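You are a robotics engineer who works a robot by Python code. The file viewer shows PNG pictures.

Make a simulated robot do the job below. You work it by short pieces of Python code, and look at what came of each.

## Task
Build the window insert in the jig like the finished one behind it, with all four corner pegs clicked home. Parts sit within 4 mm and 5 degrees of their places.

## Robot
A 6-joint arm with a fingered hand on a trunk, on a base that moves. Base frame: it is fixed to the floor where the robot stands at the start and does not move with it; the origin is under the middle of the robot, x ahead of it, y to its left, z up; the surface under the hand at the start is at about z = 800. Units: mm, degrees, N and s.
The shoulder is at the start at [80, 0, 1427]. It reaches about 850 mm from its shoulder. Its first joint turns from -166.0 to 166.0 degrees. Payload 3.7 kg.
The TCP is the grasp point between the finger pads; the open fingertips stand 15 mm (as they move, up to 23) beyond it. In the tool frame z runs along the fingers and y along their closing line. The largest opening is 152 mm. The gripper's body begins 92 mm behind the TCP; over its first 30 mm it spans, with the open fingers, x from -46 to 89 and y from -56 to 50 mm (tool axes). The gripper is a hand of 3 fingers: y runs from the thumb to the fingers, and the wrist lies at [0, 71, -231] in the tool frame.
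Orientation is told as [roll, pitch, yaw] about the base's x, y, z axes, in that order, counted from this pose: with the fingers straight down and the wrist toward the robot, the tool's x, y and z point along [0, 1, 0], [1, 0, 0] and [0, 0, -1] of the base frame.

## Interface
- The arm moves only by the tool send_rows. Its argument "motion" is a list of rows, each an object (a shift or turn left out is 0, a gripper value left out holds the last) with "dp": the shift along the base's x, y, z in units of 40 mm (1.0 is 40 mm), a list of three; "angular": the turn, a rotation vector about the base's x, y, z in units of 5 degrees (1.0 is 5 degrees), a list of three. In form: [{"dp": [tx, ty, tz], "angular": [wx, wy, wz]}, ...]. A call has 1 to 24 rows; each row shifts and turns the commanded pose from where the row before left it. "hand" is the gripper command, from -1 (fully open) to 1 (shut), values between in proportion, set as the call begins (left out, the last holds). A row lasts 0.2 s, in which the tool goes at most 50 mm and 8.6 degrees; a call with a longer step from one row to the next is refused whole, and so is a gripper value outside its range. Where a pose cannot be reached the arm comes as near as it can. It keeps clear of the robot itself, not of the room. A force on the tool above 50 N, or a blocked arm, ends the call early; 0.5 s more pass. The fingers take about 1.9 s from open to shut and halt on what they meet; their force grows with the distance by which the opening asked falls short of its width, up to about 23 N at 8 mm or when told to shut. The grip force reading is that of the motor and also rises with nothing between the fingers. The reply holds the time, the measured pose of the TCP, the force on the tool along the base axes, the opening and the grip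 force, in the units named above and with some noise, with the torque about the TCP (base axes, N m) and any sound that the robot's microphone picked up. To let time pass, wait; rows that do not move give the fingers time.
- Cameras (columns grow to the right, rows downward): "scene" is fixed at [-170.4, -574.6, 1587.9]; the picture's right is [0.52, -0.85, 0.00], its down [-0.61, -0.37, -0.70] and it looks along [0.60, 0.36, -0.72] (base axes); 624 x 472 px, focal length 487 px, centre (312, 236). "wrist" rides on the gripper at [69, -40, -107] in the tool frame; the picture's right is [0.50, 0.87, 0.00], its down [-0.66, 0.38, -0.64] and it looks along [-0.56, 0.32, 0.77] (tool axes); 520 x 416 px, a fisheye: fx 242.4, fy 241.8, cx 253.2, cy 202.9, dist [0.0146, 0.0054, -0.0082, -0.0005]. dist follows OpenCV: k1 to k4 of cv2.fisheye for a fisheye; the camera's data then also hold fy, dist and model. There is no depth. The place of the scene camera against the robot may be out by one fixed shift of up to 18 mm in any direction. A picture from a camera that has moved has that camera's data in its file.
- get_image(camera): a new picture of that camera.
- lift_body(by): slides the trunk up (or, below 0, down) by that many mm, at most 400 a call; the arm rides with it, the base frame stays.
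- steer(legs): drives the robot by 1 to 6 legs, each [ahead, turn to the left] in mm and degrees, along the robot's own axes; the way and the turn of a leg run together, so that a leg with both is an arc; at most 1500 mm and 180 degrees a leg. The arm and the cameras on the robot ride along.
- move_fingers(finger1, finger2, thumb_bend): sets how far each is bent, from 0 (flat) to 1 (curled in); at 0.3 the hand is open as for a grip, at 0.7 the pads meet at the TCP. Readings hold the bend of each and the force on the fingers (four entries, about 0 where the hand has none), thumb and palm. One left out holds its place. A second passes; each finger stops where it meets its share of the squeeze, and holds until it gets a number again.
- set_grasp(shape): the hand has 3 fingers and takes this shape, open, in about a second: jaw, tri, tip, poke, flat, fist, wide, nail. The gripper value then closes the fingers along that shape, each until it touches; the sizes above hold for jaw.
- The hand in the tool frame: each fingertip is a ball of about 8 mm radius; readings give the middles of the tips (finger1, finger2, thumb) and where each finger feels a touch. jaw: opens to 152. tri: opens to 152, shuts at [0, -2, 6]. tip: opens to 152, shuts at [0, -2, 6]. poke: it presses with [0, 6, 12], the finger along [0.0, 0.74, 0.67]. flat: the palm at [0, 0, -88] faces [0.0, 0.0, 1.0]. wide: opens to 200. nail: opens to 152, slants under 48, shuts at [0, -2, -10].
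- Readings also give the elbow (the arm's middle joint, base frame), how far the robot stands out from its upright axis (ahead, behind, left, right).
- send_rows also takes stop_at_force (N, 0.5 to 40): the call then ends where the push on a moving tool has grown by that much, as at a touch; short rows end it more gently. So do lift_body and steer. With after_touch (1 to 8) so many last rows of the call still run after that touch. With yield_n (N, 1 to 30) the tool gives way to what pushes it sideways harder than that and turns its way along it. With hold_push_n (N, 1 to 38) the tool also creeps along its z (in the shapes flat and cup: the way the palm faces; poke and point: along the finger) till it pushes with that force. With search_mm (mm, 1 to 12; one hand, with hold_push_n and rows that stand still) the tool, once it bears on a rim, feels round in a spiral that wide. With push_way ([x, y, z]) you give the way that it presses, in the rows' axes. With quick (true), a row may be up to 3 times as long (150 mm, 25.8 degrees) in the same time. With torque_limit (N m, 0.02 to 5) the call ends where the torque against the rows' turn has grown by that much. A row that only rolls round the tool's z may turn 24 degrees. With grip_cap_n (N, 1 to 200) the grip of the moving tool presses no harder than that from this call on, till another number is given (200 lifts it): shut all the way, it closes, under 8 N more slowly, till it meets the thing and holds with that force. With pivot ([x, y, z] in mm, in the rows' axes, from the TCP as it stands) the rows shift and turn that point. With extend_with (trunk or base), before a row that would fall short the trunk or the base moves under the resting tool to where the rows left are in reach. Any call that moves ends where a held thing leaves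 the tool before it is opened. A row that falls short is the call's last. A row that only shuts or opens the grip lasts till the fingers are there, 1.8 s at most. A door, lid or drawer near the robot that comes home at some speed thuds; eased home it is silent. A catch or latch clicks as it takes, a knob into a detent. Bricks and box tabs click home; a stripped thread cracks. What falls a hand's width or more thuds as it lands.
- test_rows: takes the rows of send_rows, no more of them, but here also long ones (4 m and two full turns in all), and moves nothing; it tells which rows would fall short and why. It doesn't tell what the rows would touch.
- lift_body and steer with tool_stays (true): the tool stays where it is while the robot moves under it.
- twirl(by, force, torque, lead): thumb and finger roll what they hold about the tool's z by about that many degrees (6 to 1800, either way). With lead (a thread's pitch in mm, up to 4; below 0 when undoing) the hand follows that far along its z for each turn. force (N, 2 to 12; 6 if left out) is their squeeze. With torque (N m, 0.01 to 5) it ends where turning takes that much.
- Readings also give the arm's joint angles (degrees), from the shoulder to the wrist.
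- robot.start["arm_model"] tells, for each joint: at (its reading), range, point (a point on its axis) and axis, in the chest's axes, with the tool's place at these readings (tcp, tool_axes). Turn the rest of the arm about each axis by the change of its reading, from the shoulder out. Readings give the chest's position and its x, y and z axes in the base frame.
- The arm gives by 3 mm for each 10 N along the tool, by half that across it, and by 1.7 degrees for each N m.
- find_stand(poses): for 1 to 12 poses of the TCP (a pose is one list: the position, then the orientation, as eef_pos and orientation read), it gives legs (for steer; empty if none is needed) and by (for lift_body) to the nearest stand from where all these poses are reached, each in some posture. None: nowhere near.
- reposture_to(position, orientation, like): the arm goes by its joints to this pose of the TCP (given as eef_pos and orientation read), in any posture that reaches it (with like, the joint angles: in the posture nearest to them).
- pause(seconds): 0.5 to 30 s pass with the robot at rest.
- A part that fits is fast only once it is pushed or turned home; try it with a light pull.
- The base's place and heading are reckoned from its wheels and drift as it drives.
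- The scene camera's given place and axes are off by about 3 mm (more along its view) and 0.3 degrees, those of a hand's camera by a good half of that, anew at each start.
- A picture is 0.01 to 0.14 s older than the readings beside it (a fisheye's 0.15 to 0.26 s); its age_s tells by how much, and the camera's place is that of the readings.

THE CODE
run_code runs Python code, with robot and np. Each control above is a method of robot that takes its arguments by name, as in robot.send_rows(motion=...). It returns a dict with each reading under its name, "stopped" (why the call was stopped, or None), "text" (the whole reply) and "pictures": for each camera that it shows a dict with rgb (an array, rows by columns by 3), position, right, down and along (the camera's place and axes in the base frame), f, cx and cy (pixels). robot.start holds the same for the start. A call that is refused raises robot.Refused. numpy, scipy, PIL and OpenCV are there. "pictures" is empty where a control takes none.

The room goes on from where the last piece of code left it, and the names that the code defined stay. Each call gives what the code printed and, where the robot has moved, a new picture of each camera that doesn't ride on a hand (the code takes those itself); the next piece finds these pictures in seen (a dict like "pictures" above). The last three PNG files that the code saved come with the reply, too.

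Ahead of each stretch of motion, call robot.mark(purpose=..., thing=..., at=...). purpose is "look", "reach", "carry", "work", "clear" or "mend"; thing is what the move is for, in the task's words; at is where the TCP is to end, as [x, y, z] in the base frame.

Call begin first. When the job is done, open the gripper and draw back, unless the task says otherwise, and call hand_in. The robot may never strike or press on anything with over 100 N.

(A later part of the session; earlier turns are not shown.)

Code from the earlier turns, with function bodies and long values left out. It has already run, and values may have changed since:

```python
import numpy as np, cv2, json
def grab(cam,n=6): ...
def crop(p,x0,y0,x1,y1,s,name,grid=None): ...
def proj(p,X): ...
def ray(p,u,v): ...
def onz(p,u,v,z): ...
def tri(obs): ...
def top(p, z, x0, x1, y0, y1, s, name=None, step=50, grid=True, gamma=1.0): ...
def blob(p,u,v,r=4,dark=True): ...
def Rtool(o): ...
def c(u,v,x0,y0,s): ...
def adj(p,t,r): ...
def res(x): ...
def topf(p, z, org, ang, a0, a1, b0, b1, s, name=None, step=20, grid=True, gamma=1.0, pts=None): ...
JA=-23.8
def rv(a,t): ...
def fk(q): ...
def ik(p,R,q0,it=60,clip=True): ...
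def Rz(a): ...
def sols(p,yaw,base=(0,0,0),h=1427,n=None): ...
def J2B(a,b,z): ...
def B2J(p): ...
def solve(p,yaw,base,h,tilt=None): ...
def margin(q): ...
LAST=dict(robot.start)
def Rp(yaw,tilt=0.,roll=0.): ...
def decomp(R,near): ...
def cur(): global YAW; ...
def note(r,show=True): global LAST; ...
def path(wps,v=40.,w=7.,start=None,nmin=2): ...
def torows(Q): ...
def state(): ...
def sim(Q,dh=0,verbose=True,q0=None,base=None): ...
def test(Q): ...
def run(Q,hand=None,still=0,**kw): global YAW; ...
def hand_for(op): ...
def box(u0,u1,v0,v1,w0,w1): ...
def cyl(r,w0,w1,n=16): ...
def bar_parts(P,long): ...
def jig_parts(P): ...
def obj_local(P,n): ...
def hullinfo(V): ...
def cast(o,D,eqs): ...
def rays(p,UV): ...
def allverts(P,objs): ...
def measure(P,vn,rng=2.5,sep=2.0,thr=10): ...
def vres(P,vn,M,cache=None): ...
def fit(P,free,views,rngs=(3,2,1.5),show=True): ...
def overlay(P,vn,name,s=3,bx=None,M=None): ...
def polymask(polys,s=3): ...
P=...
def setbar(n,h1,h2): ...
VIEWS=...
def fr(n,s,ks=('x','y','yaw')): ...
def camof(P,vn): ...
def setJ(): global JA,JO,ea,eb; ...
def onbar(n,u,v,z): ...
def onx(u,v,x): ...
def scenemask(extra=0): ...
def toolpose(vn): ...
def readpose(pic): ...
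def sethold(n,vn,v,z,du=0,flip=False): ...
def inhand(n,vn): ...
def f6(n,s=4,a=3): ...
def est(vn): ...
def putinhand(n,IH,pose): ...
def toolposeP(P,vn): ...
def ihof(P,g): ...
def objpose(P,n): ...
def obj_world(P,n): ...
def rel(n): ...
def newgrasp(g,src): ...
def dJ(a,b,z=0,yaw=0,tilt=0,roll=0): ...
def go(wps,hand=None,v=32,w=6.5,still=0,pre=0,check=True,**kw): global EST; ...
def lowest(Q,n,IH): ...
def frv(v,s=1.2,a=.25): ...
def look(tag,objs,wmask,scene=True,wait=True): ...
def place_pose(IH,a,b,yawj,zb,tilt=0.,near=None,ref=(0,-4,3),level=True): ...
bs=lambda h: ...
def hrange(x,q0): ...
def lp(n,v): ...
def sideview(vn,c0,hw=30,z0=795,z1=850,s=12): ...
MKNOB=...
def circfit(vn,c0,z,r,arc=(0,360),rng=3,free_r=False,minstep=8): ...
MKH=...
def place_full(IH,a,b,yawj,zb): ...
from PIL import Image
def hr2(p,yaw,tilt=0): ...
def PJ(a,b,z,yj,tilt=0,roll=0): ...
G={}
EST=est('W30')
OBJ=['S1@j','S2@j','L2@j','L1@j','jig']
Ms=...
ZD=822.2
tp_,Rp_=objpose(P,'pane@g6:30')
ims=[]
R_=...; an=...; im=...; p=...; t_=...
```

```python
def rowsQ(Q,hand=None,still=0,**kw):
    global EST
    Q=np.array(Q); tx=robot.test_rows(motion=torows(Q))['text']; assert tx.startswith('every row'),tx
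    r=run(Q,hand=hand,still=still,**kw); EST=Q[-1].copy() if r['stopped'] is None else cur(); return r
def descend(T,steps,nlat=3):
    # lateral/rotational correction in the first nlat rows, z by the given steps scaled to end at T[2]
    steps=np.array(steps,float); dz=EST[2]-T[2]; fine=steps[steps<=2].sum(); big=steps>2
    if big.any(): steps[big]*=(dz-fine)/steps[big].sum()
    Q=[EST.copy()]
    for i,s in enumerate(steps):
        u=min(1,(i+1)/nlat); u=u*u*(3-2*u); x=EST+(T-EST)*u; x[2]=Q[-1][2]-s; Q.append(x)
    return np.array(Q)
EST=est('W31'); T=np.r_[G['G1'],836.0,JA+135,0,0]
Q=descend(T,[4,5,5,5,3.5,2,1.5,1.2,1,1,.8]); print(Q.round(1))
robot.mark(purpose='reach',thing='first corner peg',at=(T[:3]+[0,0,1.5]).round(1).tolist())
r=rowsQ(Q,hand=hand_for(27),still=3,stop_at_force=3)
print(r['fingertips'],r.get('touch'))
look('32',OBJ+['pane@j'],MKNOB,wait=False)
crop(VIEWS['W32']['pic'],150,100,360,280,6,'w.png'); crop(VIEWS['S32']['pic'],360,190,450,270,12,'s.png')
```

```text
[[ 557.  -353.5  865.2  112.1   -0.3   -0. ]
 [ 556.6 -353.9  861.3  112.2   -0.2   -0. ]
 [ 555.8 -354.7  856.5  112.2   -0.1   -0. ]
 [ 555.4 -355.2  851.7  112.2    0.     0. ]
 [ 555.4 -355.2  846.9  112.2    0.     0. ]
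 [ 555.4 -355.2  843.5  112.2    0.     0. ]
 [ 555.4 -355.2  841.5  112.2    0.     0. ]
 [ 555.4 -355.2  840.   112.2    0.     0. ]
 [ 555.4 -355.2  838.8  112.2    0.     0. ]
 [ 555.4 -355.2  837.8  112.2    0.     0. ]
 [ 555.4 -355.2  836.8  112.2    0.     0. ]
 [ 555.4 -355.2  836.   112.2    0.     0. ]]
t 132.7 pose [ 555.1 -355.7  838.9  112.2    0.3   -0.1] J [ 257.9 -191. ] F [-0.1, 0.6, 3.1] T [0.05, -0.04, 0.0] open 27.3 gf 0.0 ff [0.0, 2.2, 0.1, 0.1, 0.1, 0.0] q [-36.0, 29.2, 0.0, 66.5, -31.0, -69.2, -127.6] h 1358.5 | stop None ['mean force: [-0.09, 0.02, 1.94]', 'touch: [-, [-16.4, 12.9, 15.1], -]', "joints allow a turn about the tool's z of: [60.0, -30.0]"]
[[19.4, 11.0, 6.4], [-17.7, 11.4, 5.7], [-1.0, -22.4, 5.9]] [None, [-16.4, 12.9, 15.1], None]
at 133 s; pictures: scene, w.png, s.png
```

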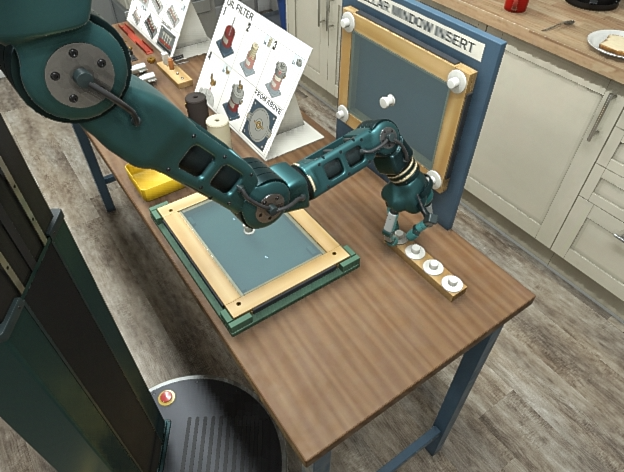

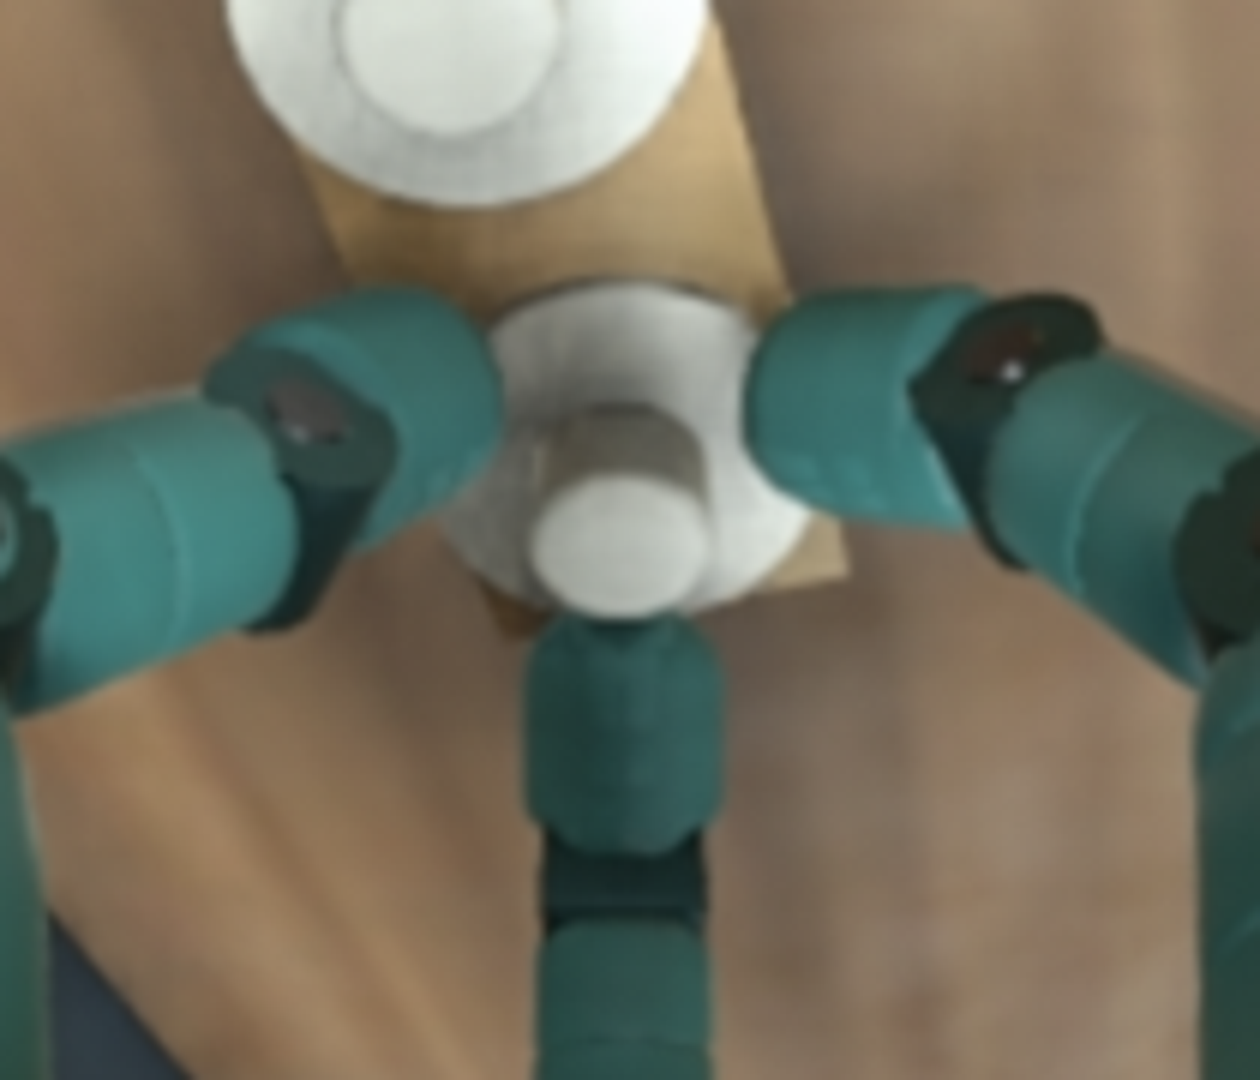

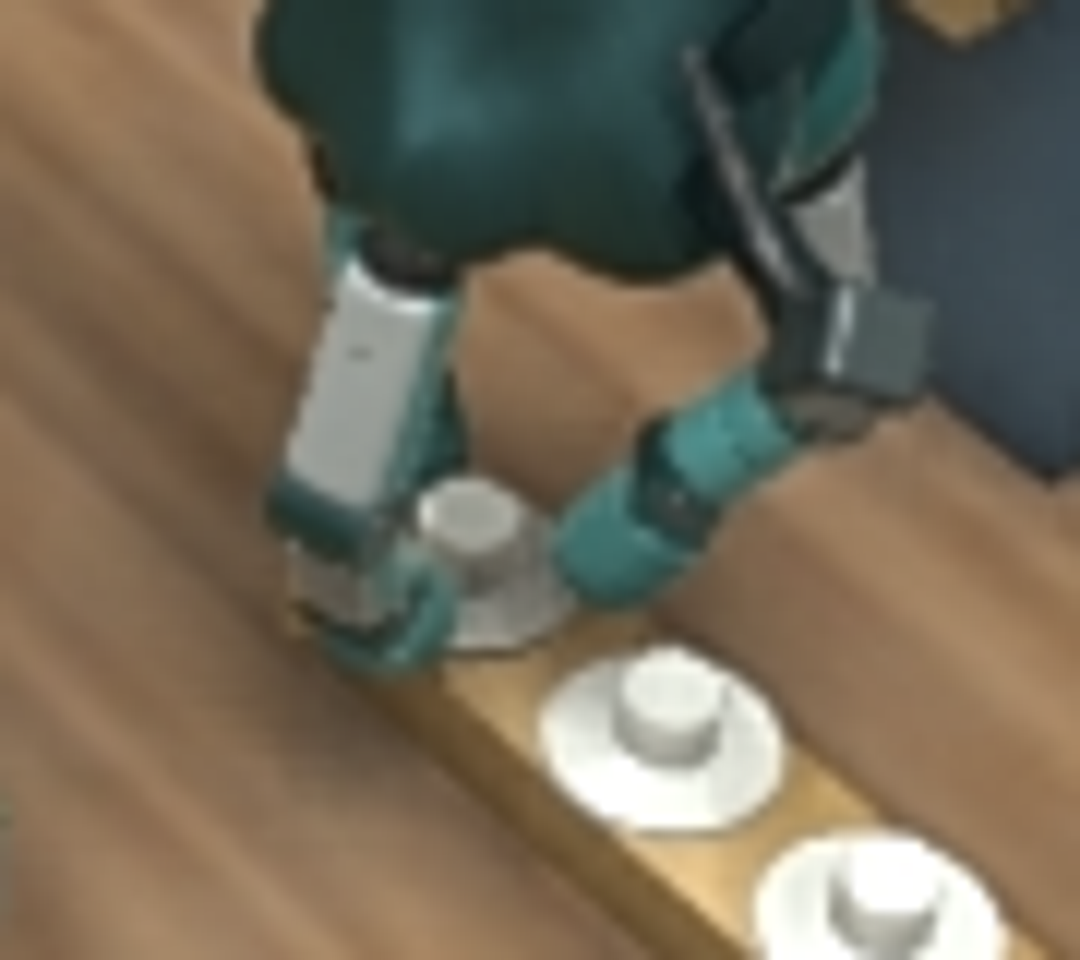

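```python
Ms=fit(P,frv('W32',1.5,.3),['W32'],rngs=(3,2,1.5,1.2))
E=est('W32'); print(E.round(2),B2J(E[:3]).round(2))
t_,R_=toolpose('W32')
c_,r_,k=circfit('W32',G['G2'],ZD,20.6,rng=3,minstep=6); print('G2',B2J(np.r_[c_,0]).round(2),k)
c_,r_,k=circfit('W32',G['G1'],834.2,8.1,rng=2,free_r=True,minstep=3); print('G1 top',B2J(np.r_[c_,0]).round(2),r_,k,(R_.T@(np.r_[c_,834.2]-t_)).round(2))
off=np.linalg.norm(c_-E[:2]); print(off)
if off<1.8:
    r=note(robot.send_rows(motion=[{'dp':[0,0,0]}]*3,hand=hand_for(8)))
    print(r['fingertips'],r.get('touch'))
    look('33',OBJ+['pane@j'],MKH,wait=False)
    crop(VIEWS['W33']['pic'],150,100,360,280,6,'w.png'); crop(VIEWS['S33']['pic'],360,190,450,270,12,'s.png')
```

```text
{'W32': (283, 2, 0.18)}
W32.x=-0.25(0.57), W32.y=0.13(0.40), W32.z=-1.05(0.64), W32.rx=-0.02(0.09), W32.ry=0.24(0.19), W32.rz=-0.06(0.12)
[ 555.38 -356.67  837.44  112.16    0.17   -0.01] [ 258.49 -191.82]
G2 [ 258.26 -242.24] 72
G1 top [ 258.54 -189.77] 8.368500684105266 72 [-1.48  1.43  3.24]
2.0480757677606998
at 133 s; pictures: none, as the robot has not moved
```

```python
EST=est('W32'); T=EST+dJ(-.2,1.4,-.3,0,-.15)
r=rowsQ([EST,T],hand=hand_for(8),still=3)
print(r['fingertips'],r.get('touch'))
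look('33',OBJ+['pane@j'],MKH,wait=False)
crop(VIEWS['W33']['pic'],150,100,360,280,6,'w.png'); crop(VIEWS['S33']['pic'],360,190,450,270,12,'s.png')
```

```text
t 133.8 pose [ 553.9 -354.5  838.7  112.3    0.3    0. ] J [ 256.3 -190.4] F [-0.2, -0.2, 3.9] T [-0.03, 0.13, -0.04] open 17.9 gf 23.1 ff [20.7, 19.7, 0.1, 0.0, 24.9, 0.0] q [-36.3, 29.1, 0.0, 66.7, -31.2, -69.6, -127.4] h 1358.5 | stop None ['mean force: [-0.52, 0.26, 3.75]', 'touch: [[17.1, 6.7, 15.7], [-8.9, 3.7, 4.5], [-1.9, -11.3, 6.7]]', "joints allow a turn about the tool's z of: [60.0, -30.0]"]
[[16.3, 9.5, 6.7], [-13.2, 6.7, 5.0], [-0.3, -14.0, 5.1]] [[17.1, 6.7, 15.7], [-8.9, 3.7, 4.5], [-1.9, -11.3, 6.7]]
at 134 s; pictures: scene, w.png, s.png
```

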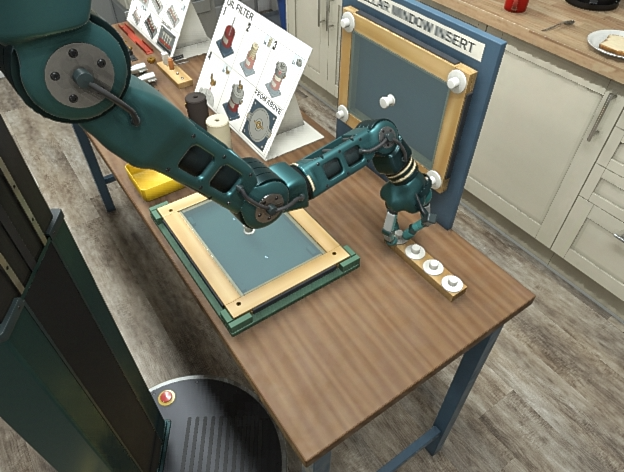

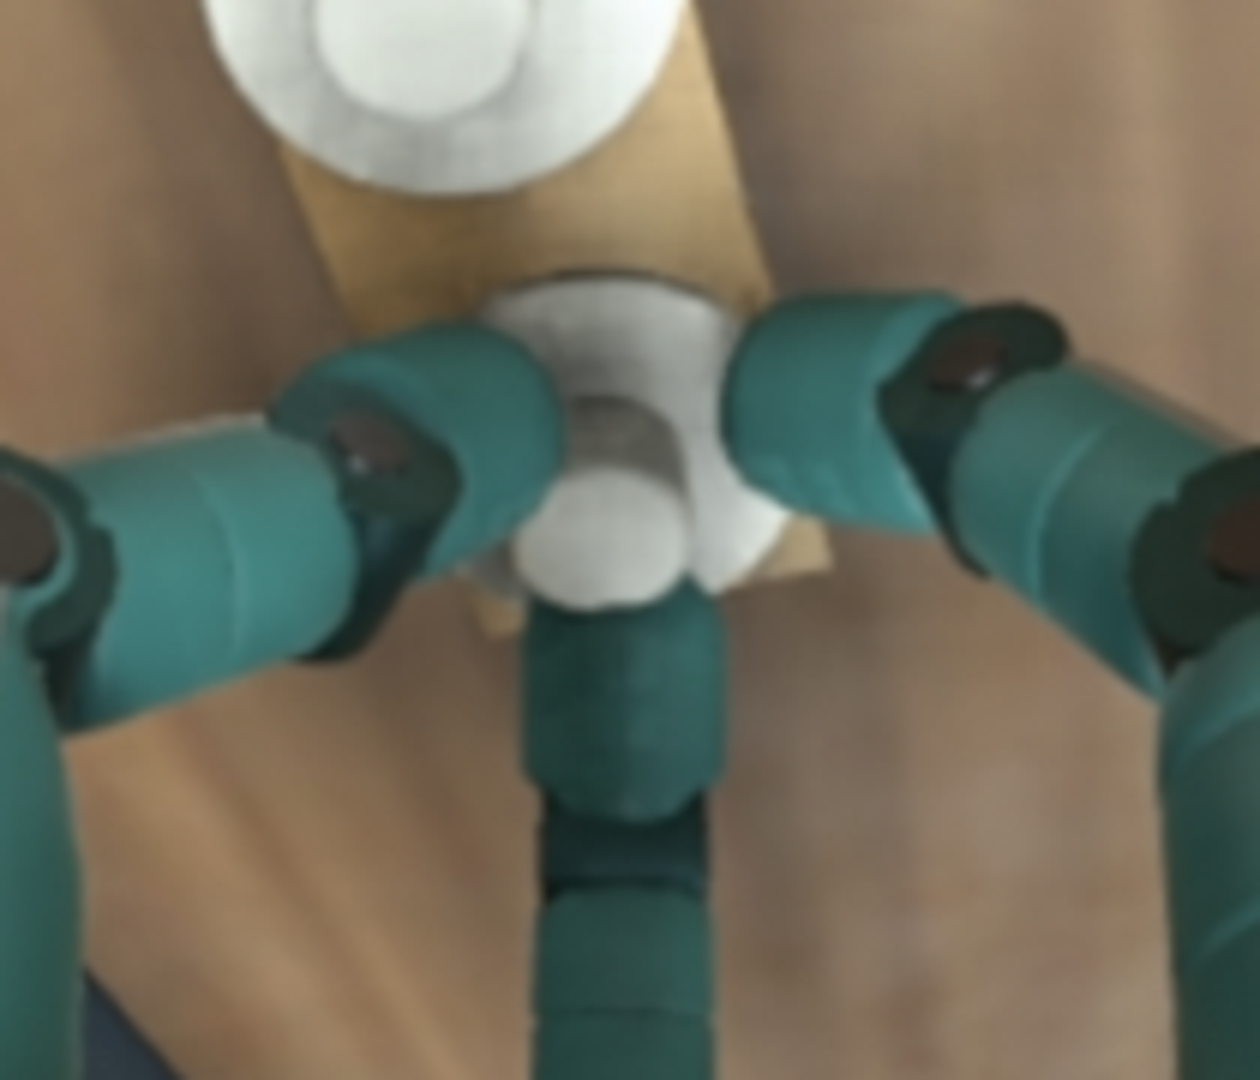

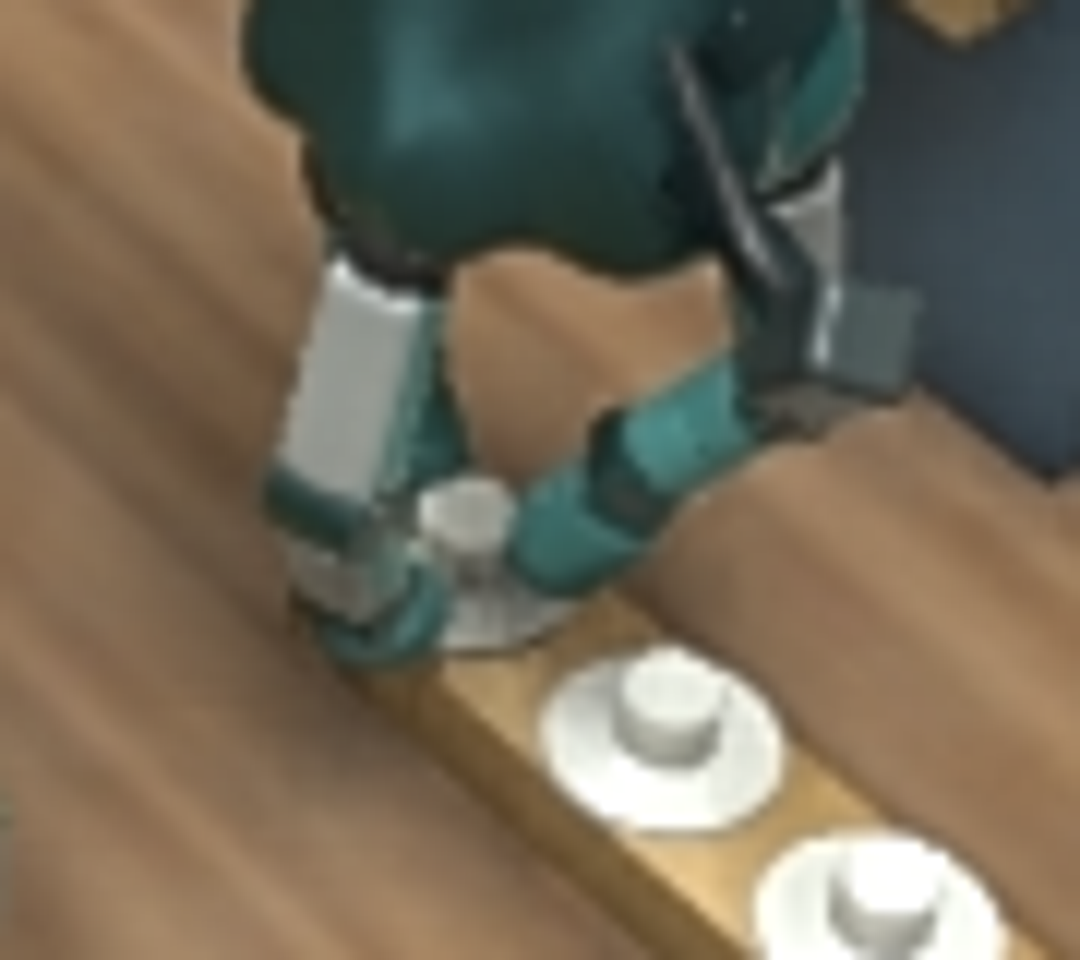

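```python
robot.mark(purpose='mend',thing='first corner peg',at=(EST[:3]+[0,0,1.2]).round(1).tolist())
r=rowsQ([EST,EST+dJ(0,0,.6),EST+dJ(0,0,1.2)],hand=hand_for(25),still=1)
print(r['fingertips'],r.get('touch'))
r=note(robot.send_rows(motion=[{'dp':[0,0,0]}]*3,hand=hand_for(8)))
print(r['fingertips'],r.get('touch'))
look('34',OBJ+['pane@j'],MKH,wait=False)
crop(VIEWS['W34']['pic'],150,100,360,280,6,'w.png'); crop(VIEWS['S34']['pic'],360,190,450,270,12,'s.png')
```

```text
t 135.5 pose [ 554.5 -354.7  837.9  112.2    0.4    0. ] J [ 256.9 -190.3] F [-0.1, -0.8, 0.5] T [-0.03, -0.01, 0.01] open 25.3 gf 0.0 ff [0.0, 0.3, 0.0, 0.0, 0.4, 0.0] q [-36.3, 29.0, 0.0, 66.8, -31.1, -69.5, -127.3] h 1358.5 | stop None ['touch: [-, [-12.0, 12.0, 14.6], [0.5, -21.2, 15.1]]', "joints allow a turn about the tool's z of: [60.0, -30.0]"]
[[19.2, 12.4, 6.8], [-15.9, 8.9, 5.3], [-0.1, -18.7, 5.0]] [None, [-12.0, 12.0, 14.6], [0.5, -21.2, 15.1]]
t 136.7 pose [ 555.9 -354.9  838.8  112.2    0.4    0. ] J [ 258.3 -190. ] F [-1.7, -0.5, 1.7] T [-0.01, 0.01, 0.03] open 16.8 gf 16.0 ff [17.9, 22.5, 0.1, 0.0, 22.7, 0.0] q [-36.3, 29.1, 0.0, 66.8, -31.1, -69.6, -127.4] h 1358.5 | stop None ['mean force: [-0.24, 0.14, 2.03]', 'touch: [[6.9, 3.5, 3.8], [-9.4, 5.5, 7.3], [0.3, -10.6, 5.8]]', "joints allow a turn about the tool's z of: [60.0, -30.0]"]
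[[11.0, 6.2, 4.1], [-13.3, 7.9, 4.3], [-0.2, -14.4, 4.7]] [[6.9, 3.5, 3.8], [-9.4, 5.5, 7.3], [0.3, -10.6, 5.8]]
at 137 s; pictures: scene, w.png, s.png
```

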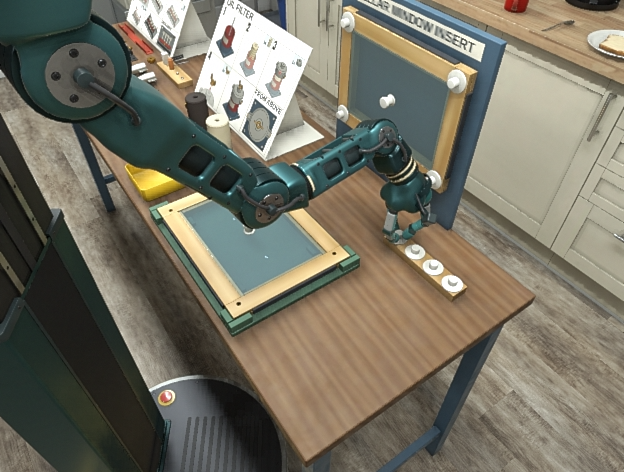

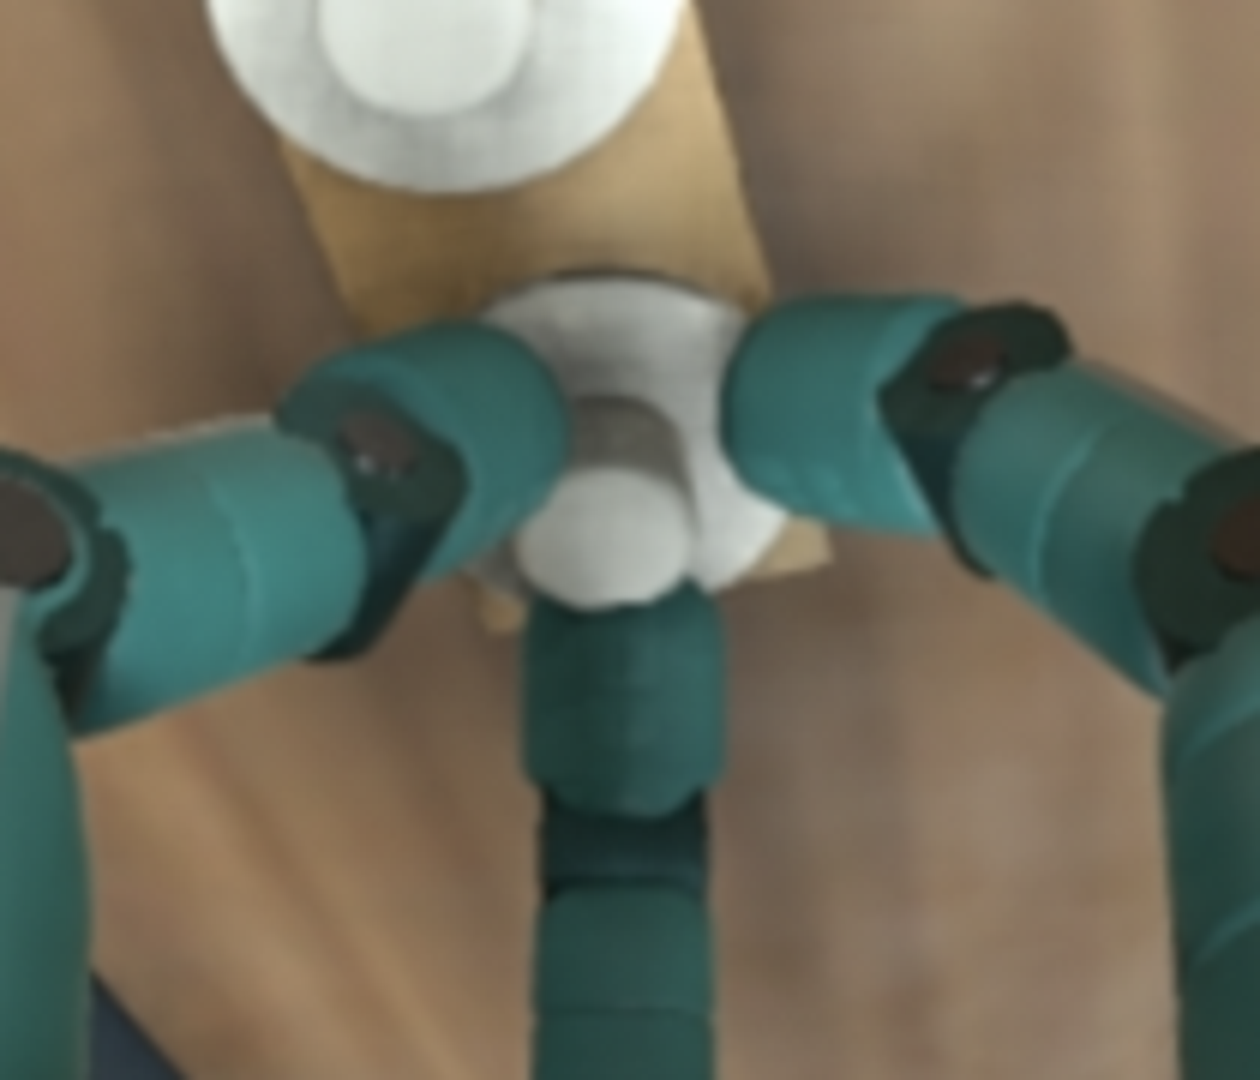

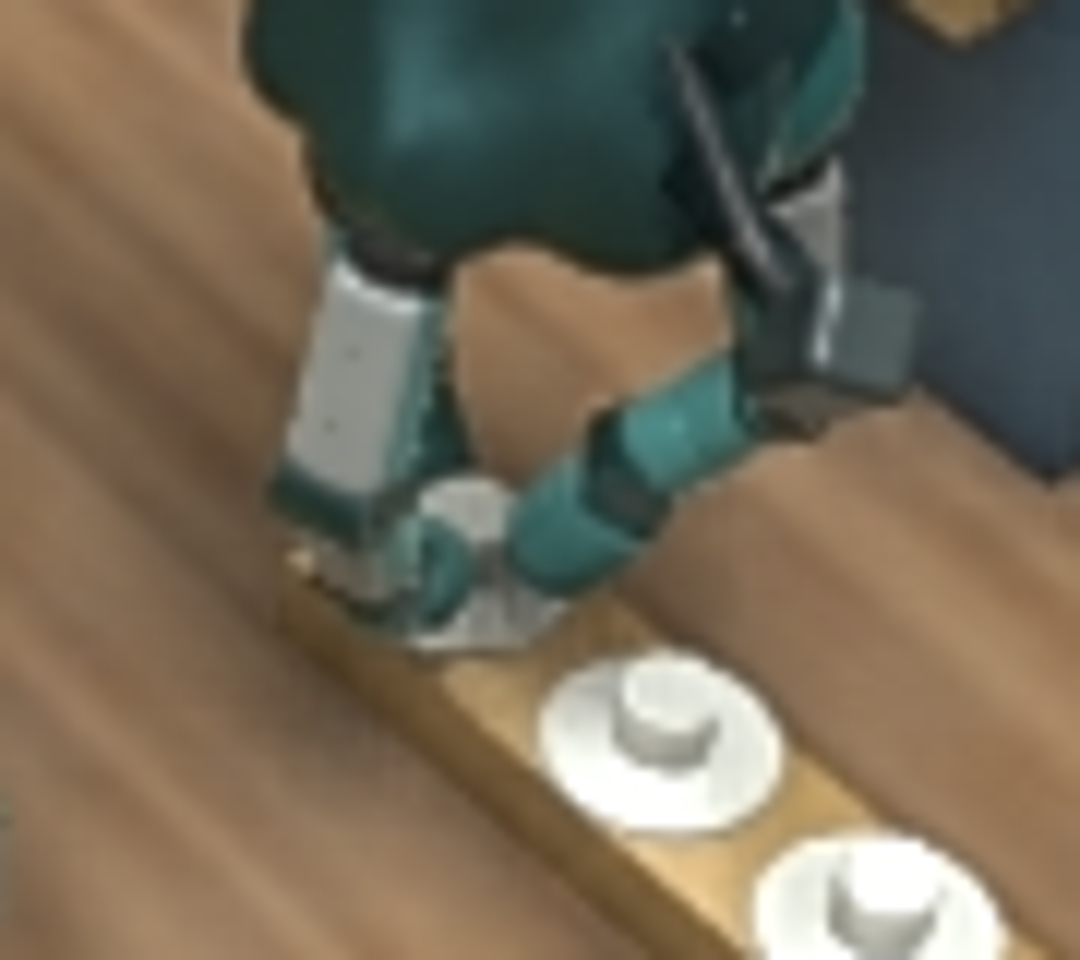

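```python
def holes():
    o={}
    for n in ('S1@j','S2@j','L1@j','L2@j'):
        for h in obj_world(P,n)[1]:
            a,b=B2J(h); o[('F' if a>0 else 'N')+('L' if b>0 else 'R')+n[0]]=np.array([a,b,h[2]])
    return o
H=holes(); print({k:v.round(2) for k,v in H.items()})
T=PJ(*H['FRS'][:2],880,135)
robot.mark(purpose='carry',thing='first corner peg',at=PJ(*H['FRS'][:2],850,135)[:3].round(1).tolist())
r=rowsQ([EST+dJ(0,0,z) for z in (0,2,6,12,20,28)],stop_at_force=10)
print(r['fingertips'],r.get('touch'))
if r['stopped'] is None:
    r=go([EST+dJ(-12,2,16),PJ(150,-165,888,135),T],v=24,still=3)
    print(r['fingertips'],r.get('touch'))
look('35',OBJ+['pane@j'],MKH,wait=False)
Image.fromarray(VIEWS['W35']['pic']['rgb']).resize((1560,1248),Image.LANCZOS).save('w.png'); crop(VIEWS['S35']['pic'],290,190,380,280,12,'s.png')
```

```text
{'FLS': array([111.72, 156.86, 830.3 ]), 'NLS': array([-111.64,  156.98,  830.3 ]), 'NRS': array([-111.98, -156.01,  831.01]), 'FRS': array([ 111.38, -156.3 ,  831.01]), 'FRL': array([ 112.64, -156.61,  820.62]), 'FLL': array([111.92, 156.38, 820.62]), 'NLL': array([-111.93,  157.53,  821.06]), 'NRL': array([-111.89, -155.46,  821.06])}
t 138.5 pose [ 556.2 -354.3  866.6  112.3    0.4   -0.1] J [ 258.3 -189.3] F [-0.4, -0.3, 0.3] T [0.0, 0.01, 0.01] open 16.2 gf 15.5 ff [11.9, 15.9, 0.0, 0.0, 15.3, 0.1] q [-36.4, 29.2, 0.0, 72.8, -30.2, -74.8, -130.5] h 1358.4 | stop None ['touch: [[7.3, 2.8, 4.9], [-9.6, 3.9, 6.3], [-0.5, -10.3, 6.6]]', "joints allow a turn about the tool's z of: [70.0, -30.0]"]
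[[11.0, 6.2, 4.1], [-13.3, 7.9, 4.3], [0.1, -15.6, 6.1]] [[7.3, 2.8, 4.9], [-9.6, 3.9, 6.3], [-0.5, -10.3, 6.6]]
t 141.4 pose [ 433.  -267.   881.   112.3    0.1    0. ] J [ 110.9 -156.5] F [-0.5, 0.4, 0.2] T [0.0, 0.02, 0.02] open 16.1 gf 15.8 ff [11.7, 15.4, 0.0, 0.1, 15.3, 0.0] q [-43.8, 6.0, 0.0, 111.2, -32.2, -91.7, -132.5] h 1358.4 | stop None ['mean force: [-0.16, 0.38, -0.19]', 'touch: [[6.8, 2.6, 4.8], [-8.9, 3.9, 6.3], [-0.1, -9.6, 6.3]]', "joints allow a turn about the tool's z of: [40.0, -40.0]"]
[[11.0, 6.2, 4.1], [-13.3, 7.9, 4.3], [0.1, -15.6, 6.1]] [[6.8, 2.6, 4.8], [-8.9, 3.9, 6.3], [-0.1, -9.6, 6.3]]
at 141 s; pictures: scene, w.png, s.png
```

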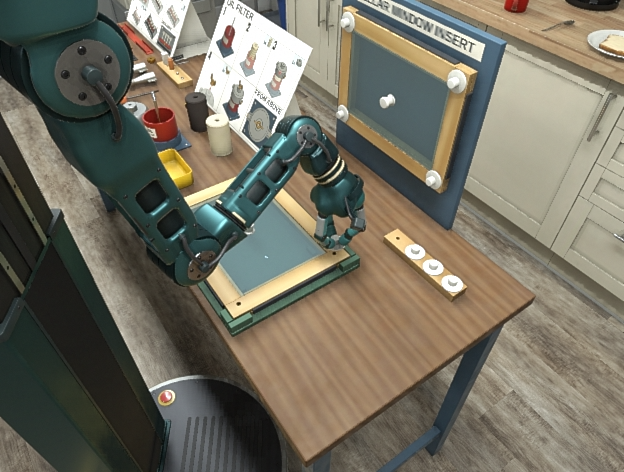

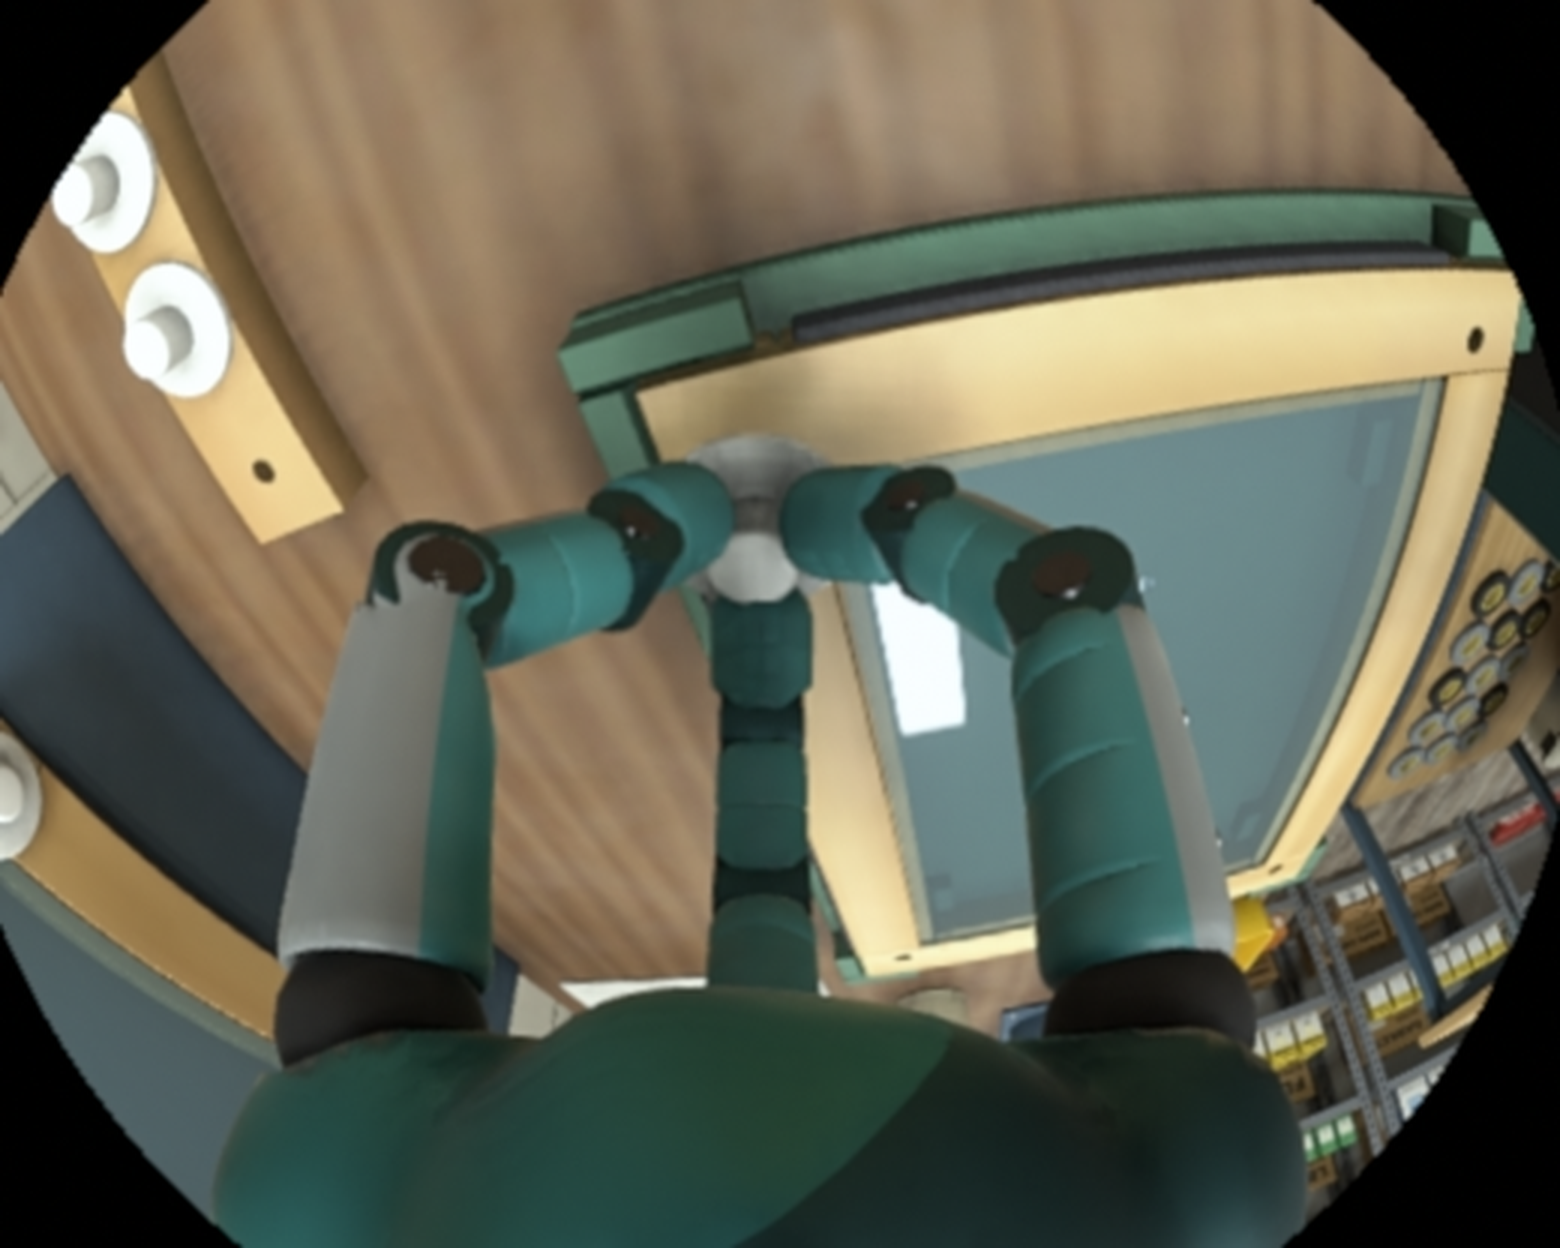

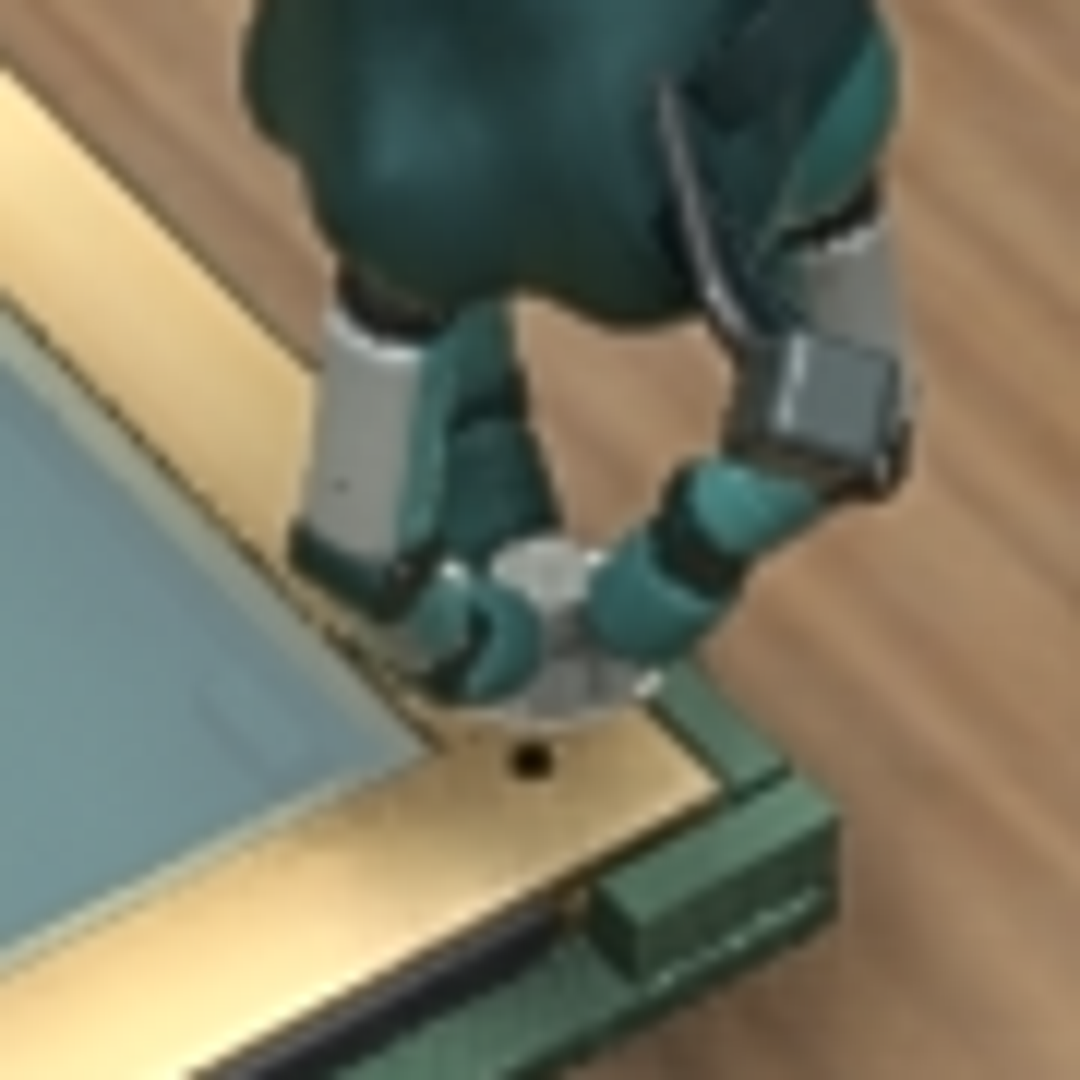

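```python
for v in ('W35','S35'): VIEWS[v]['objs']=OBJ
crop(VIEWS['W35']['pic'],210,130,300,220,12,'a.png')
Ms=fit(P,{**frv('W35',1.5,.3),**fr('S2@j',.5),**fr('L1@j',.5)},['W35','W31','S31'],rngs=(3,2,1.5,1.2))
E=est('W35'); print(E.round(2),B2J(E[:3]).round(2)); H=holes(); print({k:v.round(2) for k,v in H.items()})
overlay(P,'W35','w.png',3,None,Ms['W35'])
```

```text
{'W35': (627, 3, 0.07), 'W31': (243, 1, 0.09), 'S31': (194, 3, 0.11)}
W35.x=1.69(0.48), W35.y=-1.22(0.22), W35.z=-0.59(0.41), W35.rx=0.14(0.08), W35.ry=-0.08(0.10), W35.rz=-0.09(0.04), S2@j.x=-0.30(0.17), S2@j.y=-156.17(0.09), S2@j.yaw=-0.06(0.06), L1@j.x=112.28(0.50), L1@j.y=-0.10(0.49), L1@j.yaw=90.13(0.17)
[ 433.2  -266.76  880.13  112.19   -0.06   -0.23] [ 111.03 -156.22]
{'FLS': array([111.72, 156.86, 830.3 ]), 'NLS': array([-111.64,  156.98,  830.3 ]), 'NRS': array([-111.98, -156.05,  831.01]), 'FRS': array([ 111.38, -156.28,  831.01]), 'FRL': array([ 112.64, -156.6 ,  820.62]), 'FLL': array([111.92, 156.4 , 820.62]), 'NLL': array([-111.93,  157.53,  821.06]), 'NRL': array([-111.89, -155.46,  821.06])}
at 141 s; pictures: a.png, w.png
```

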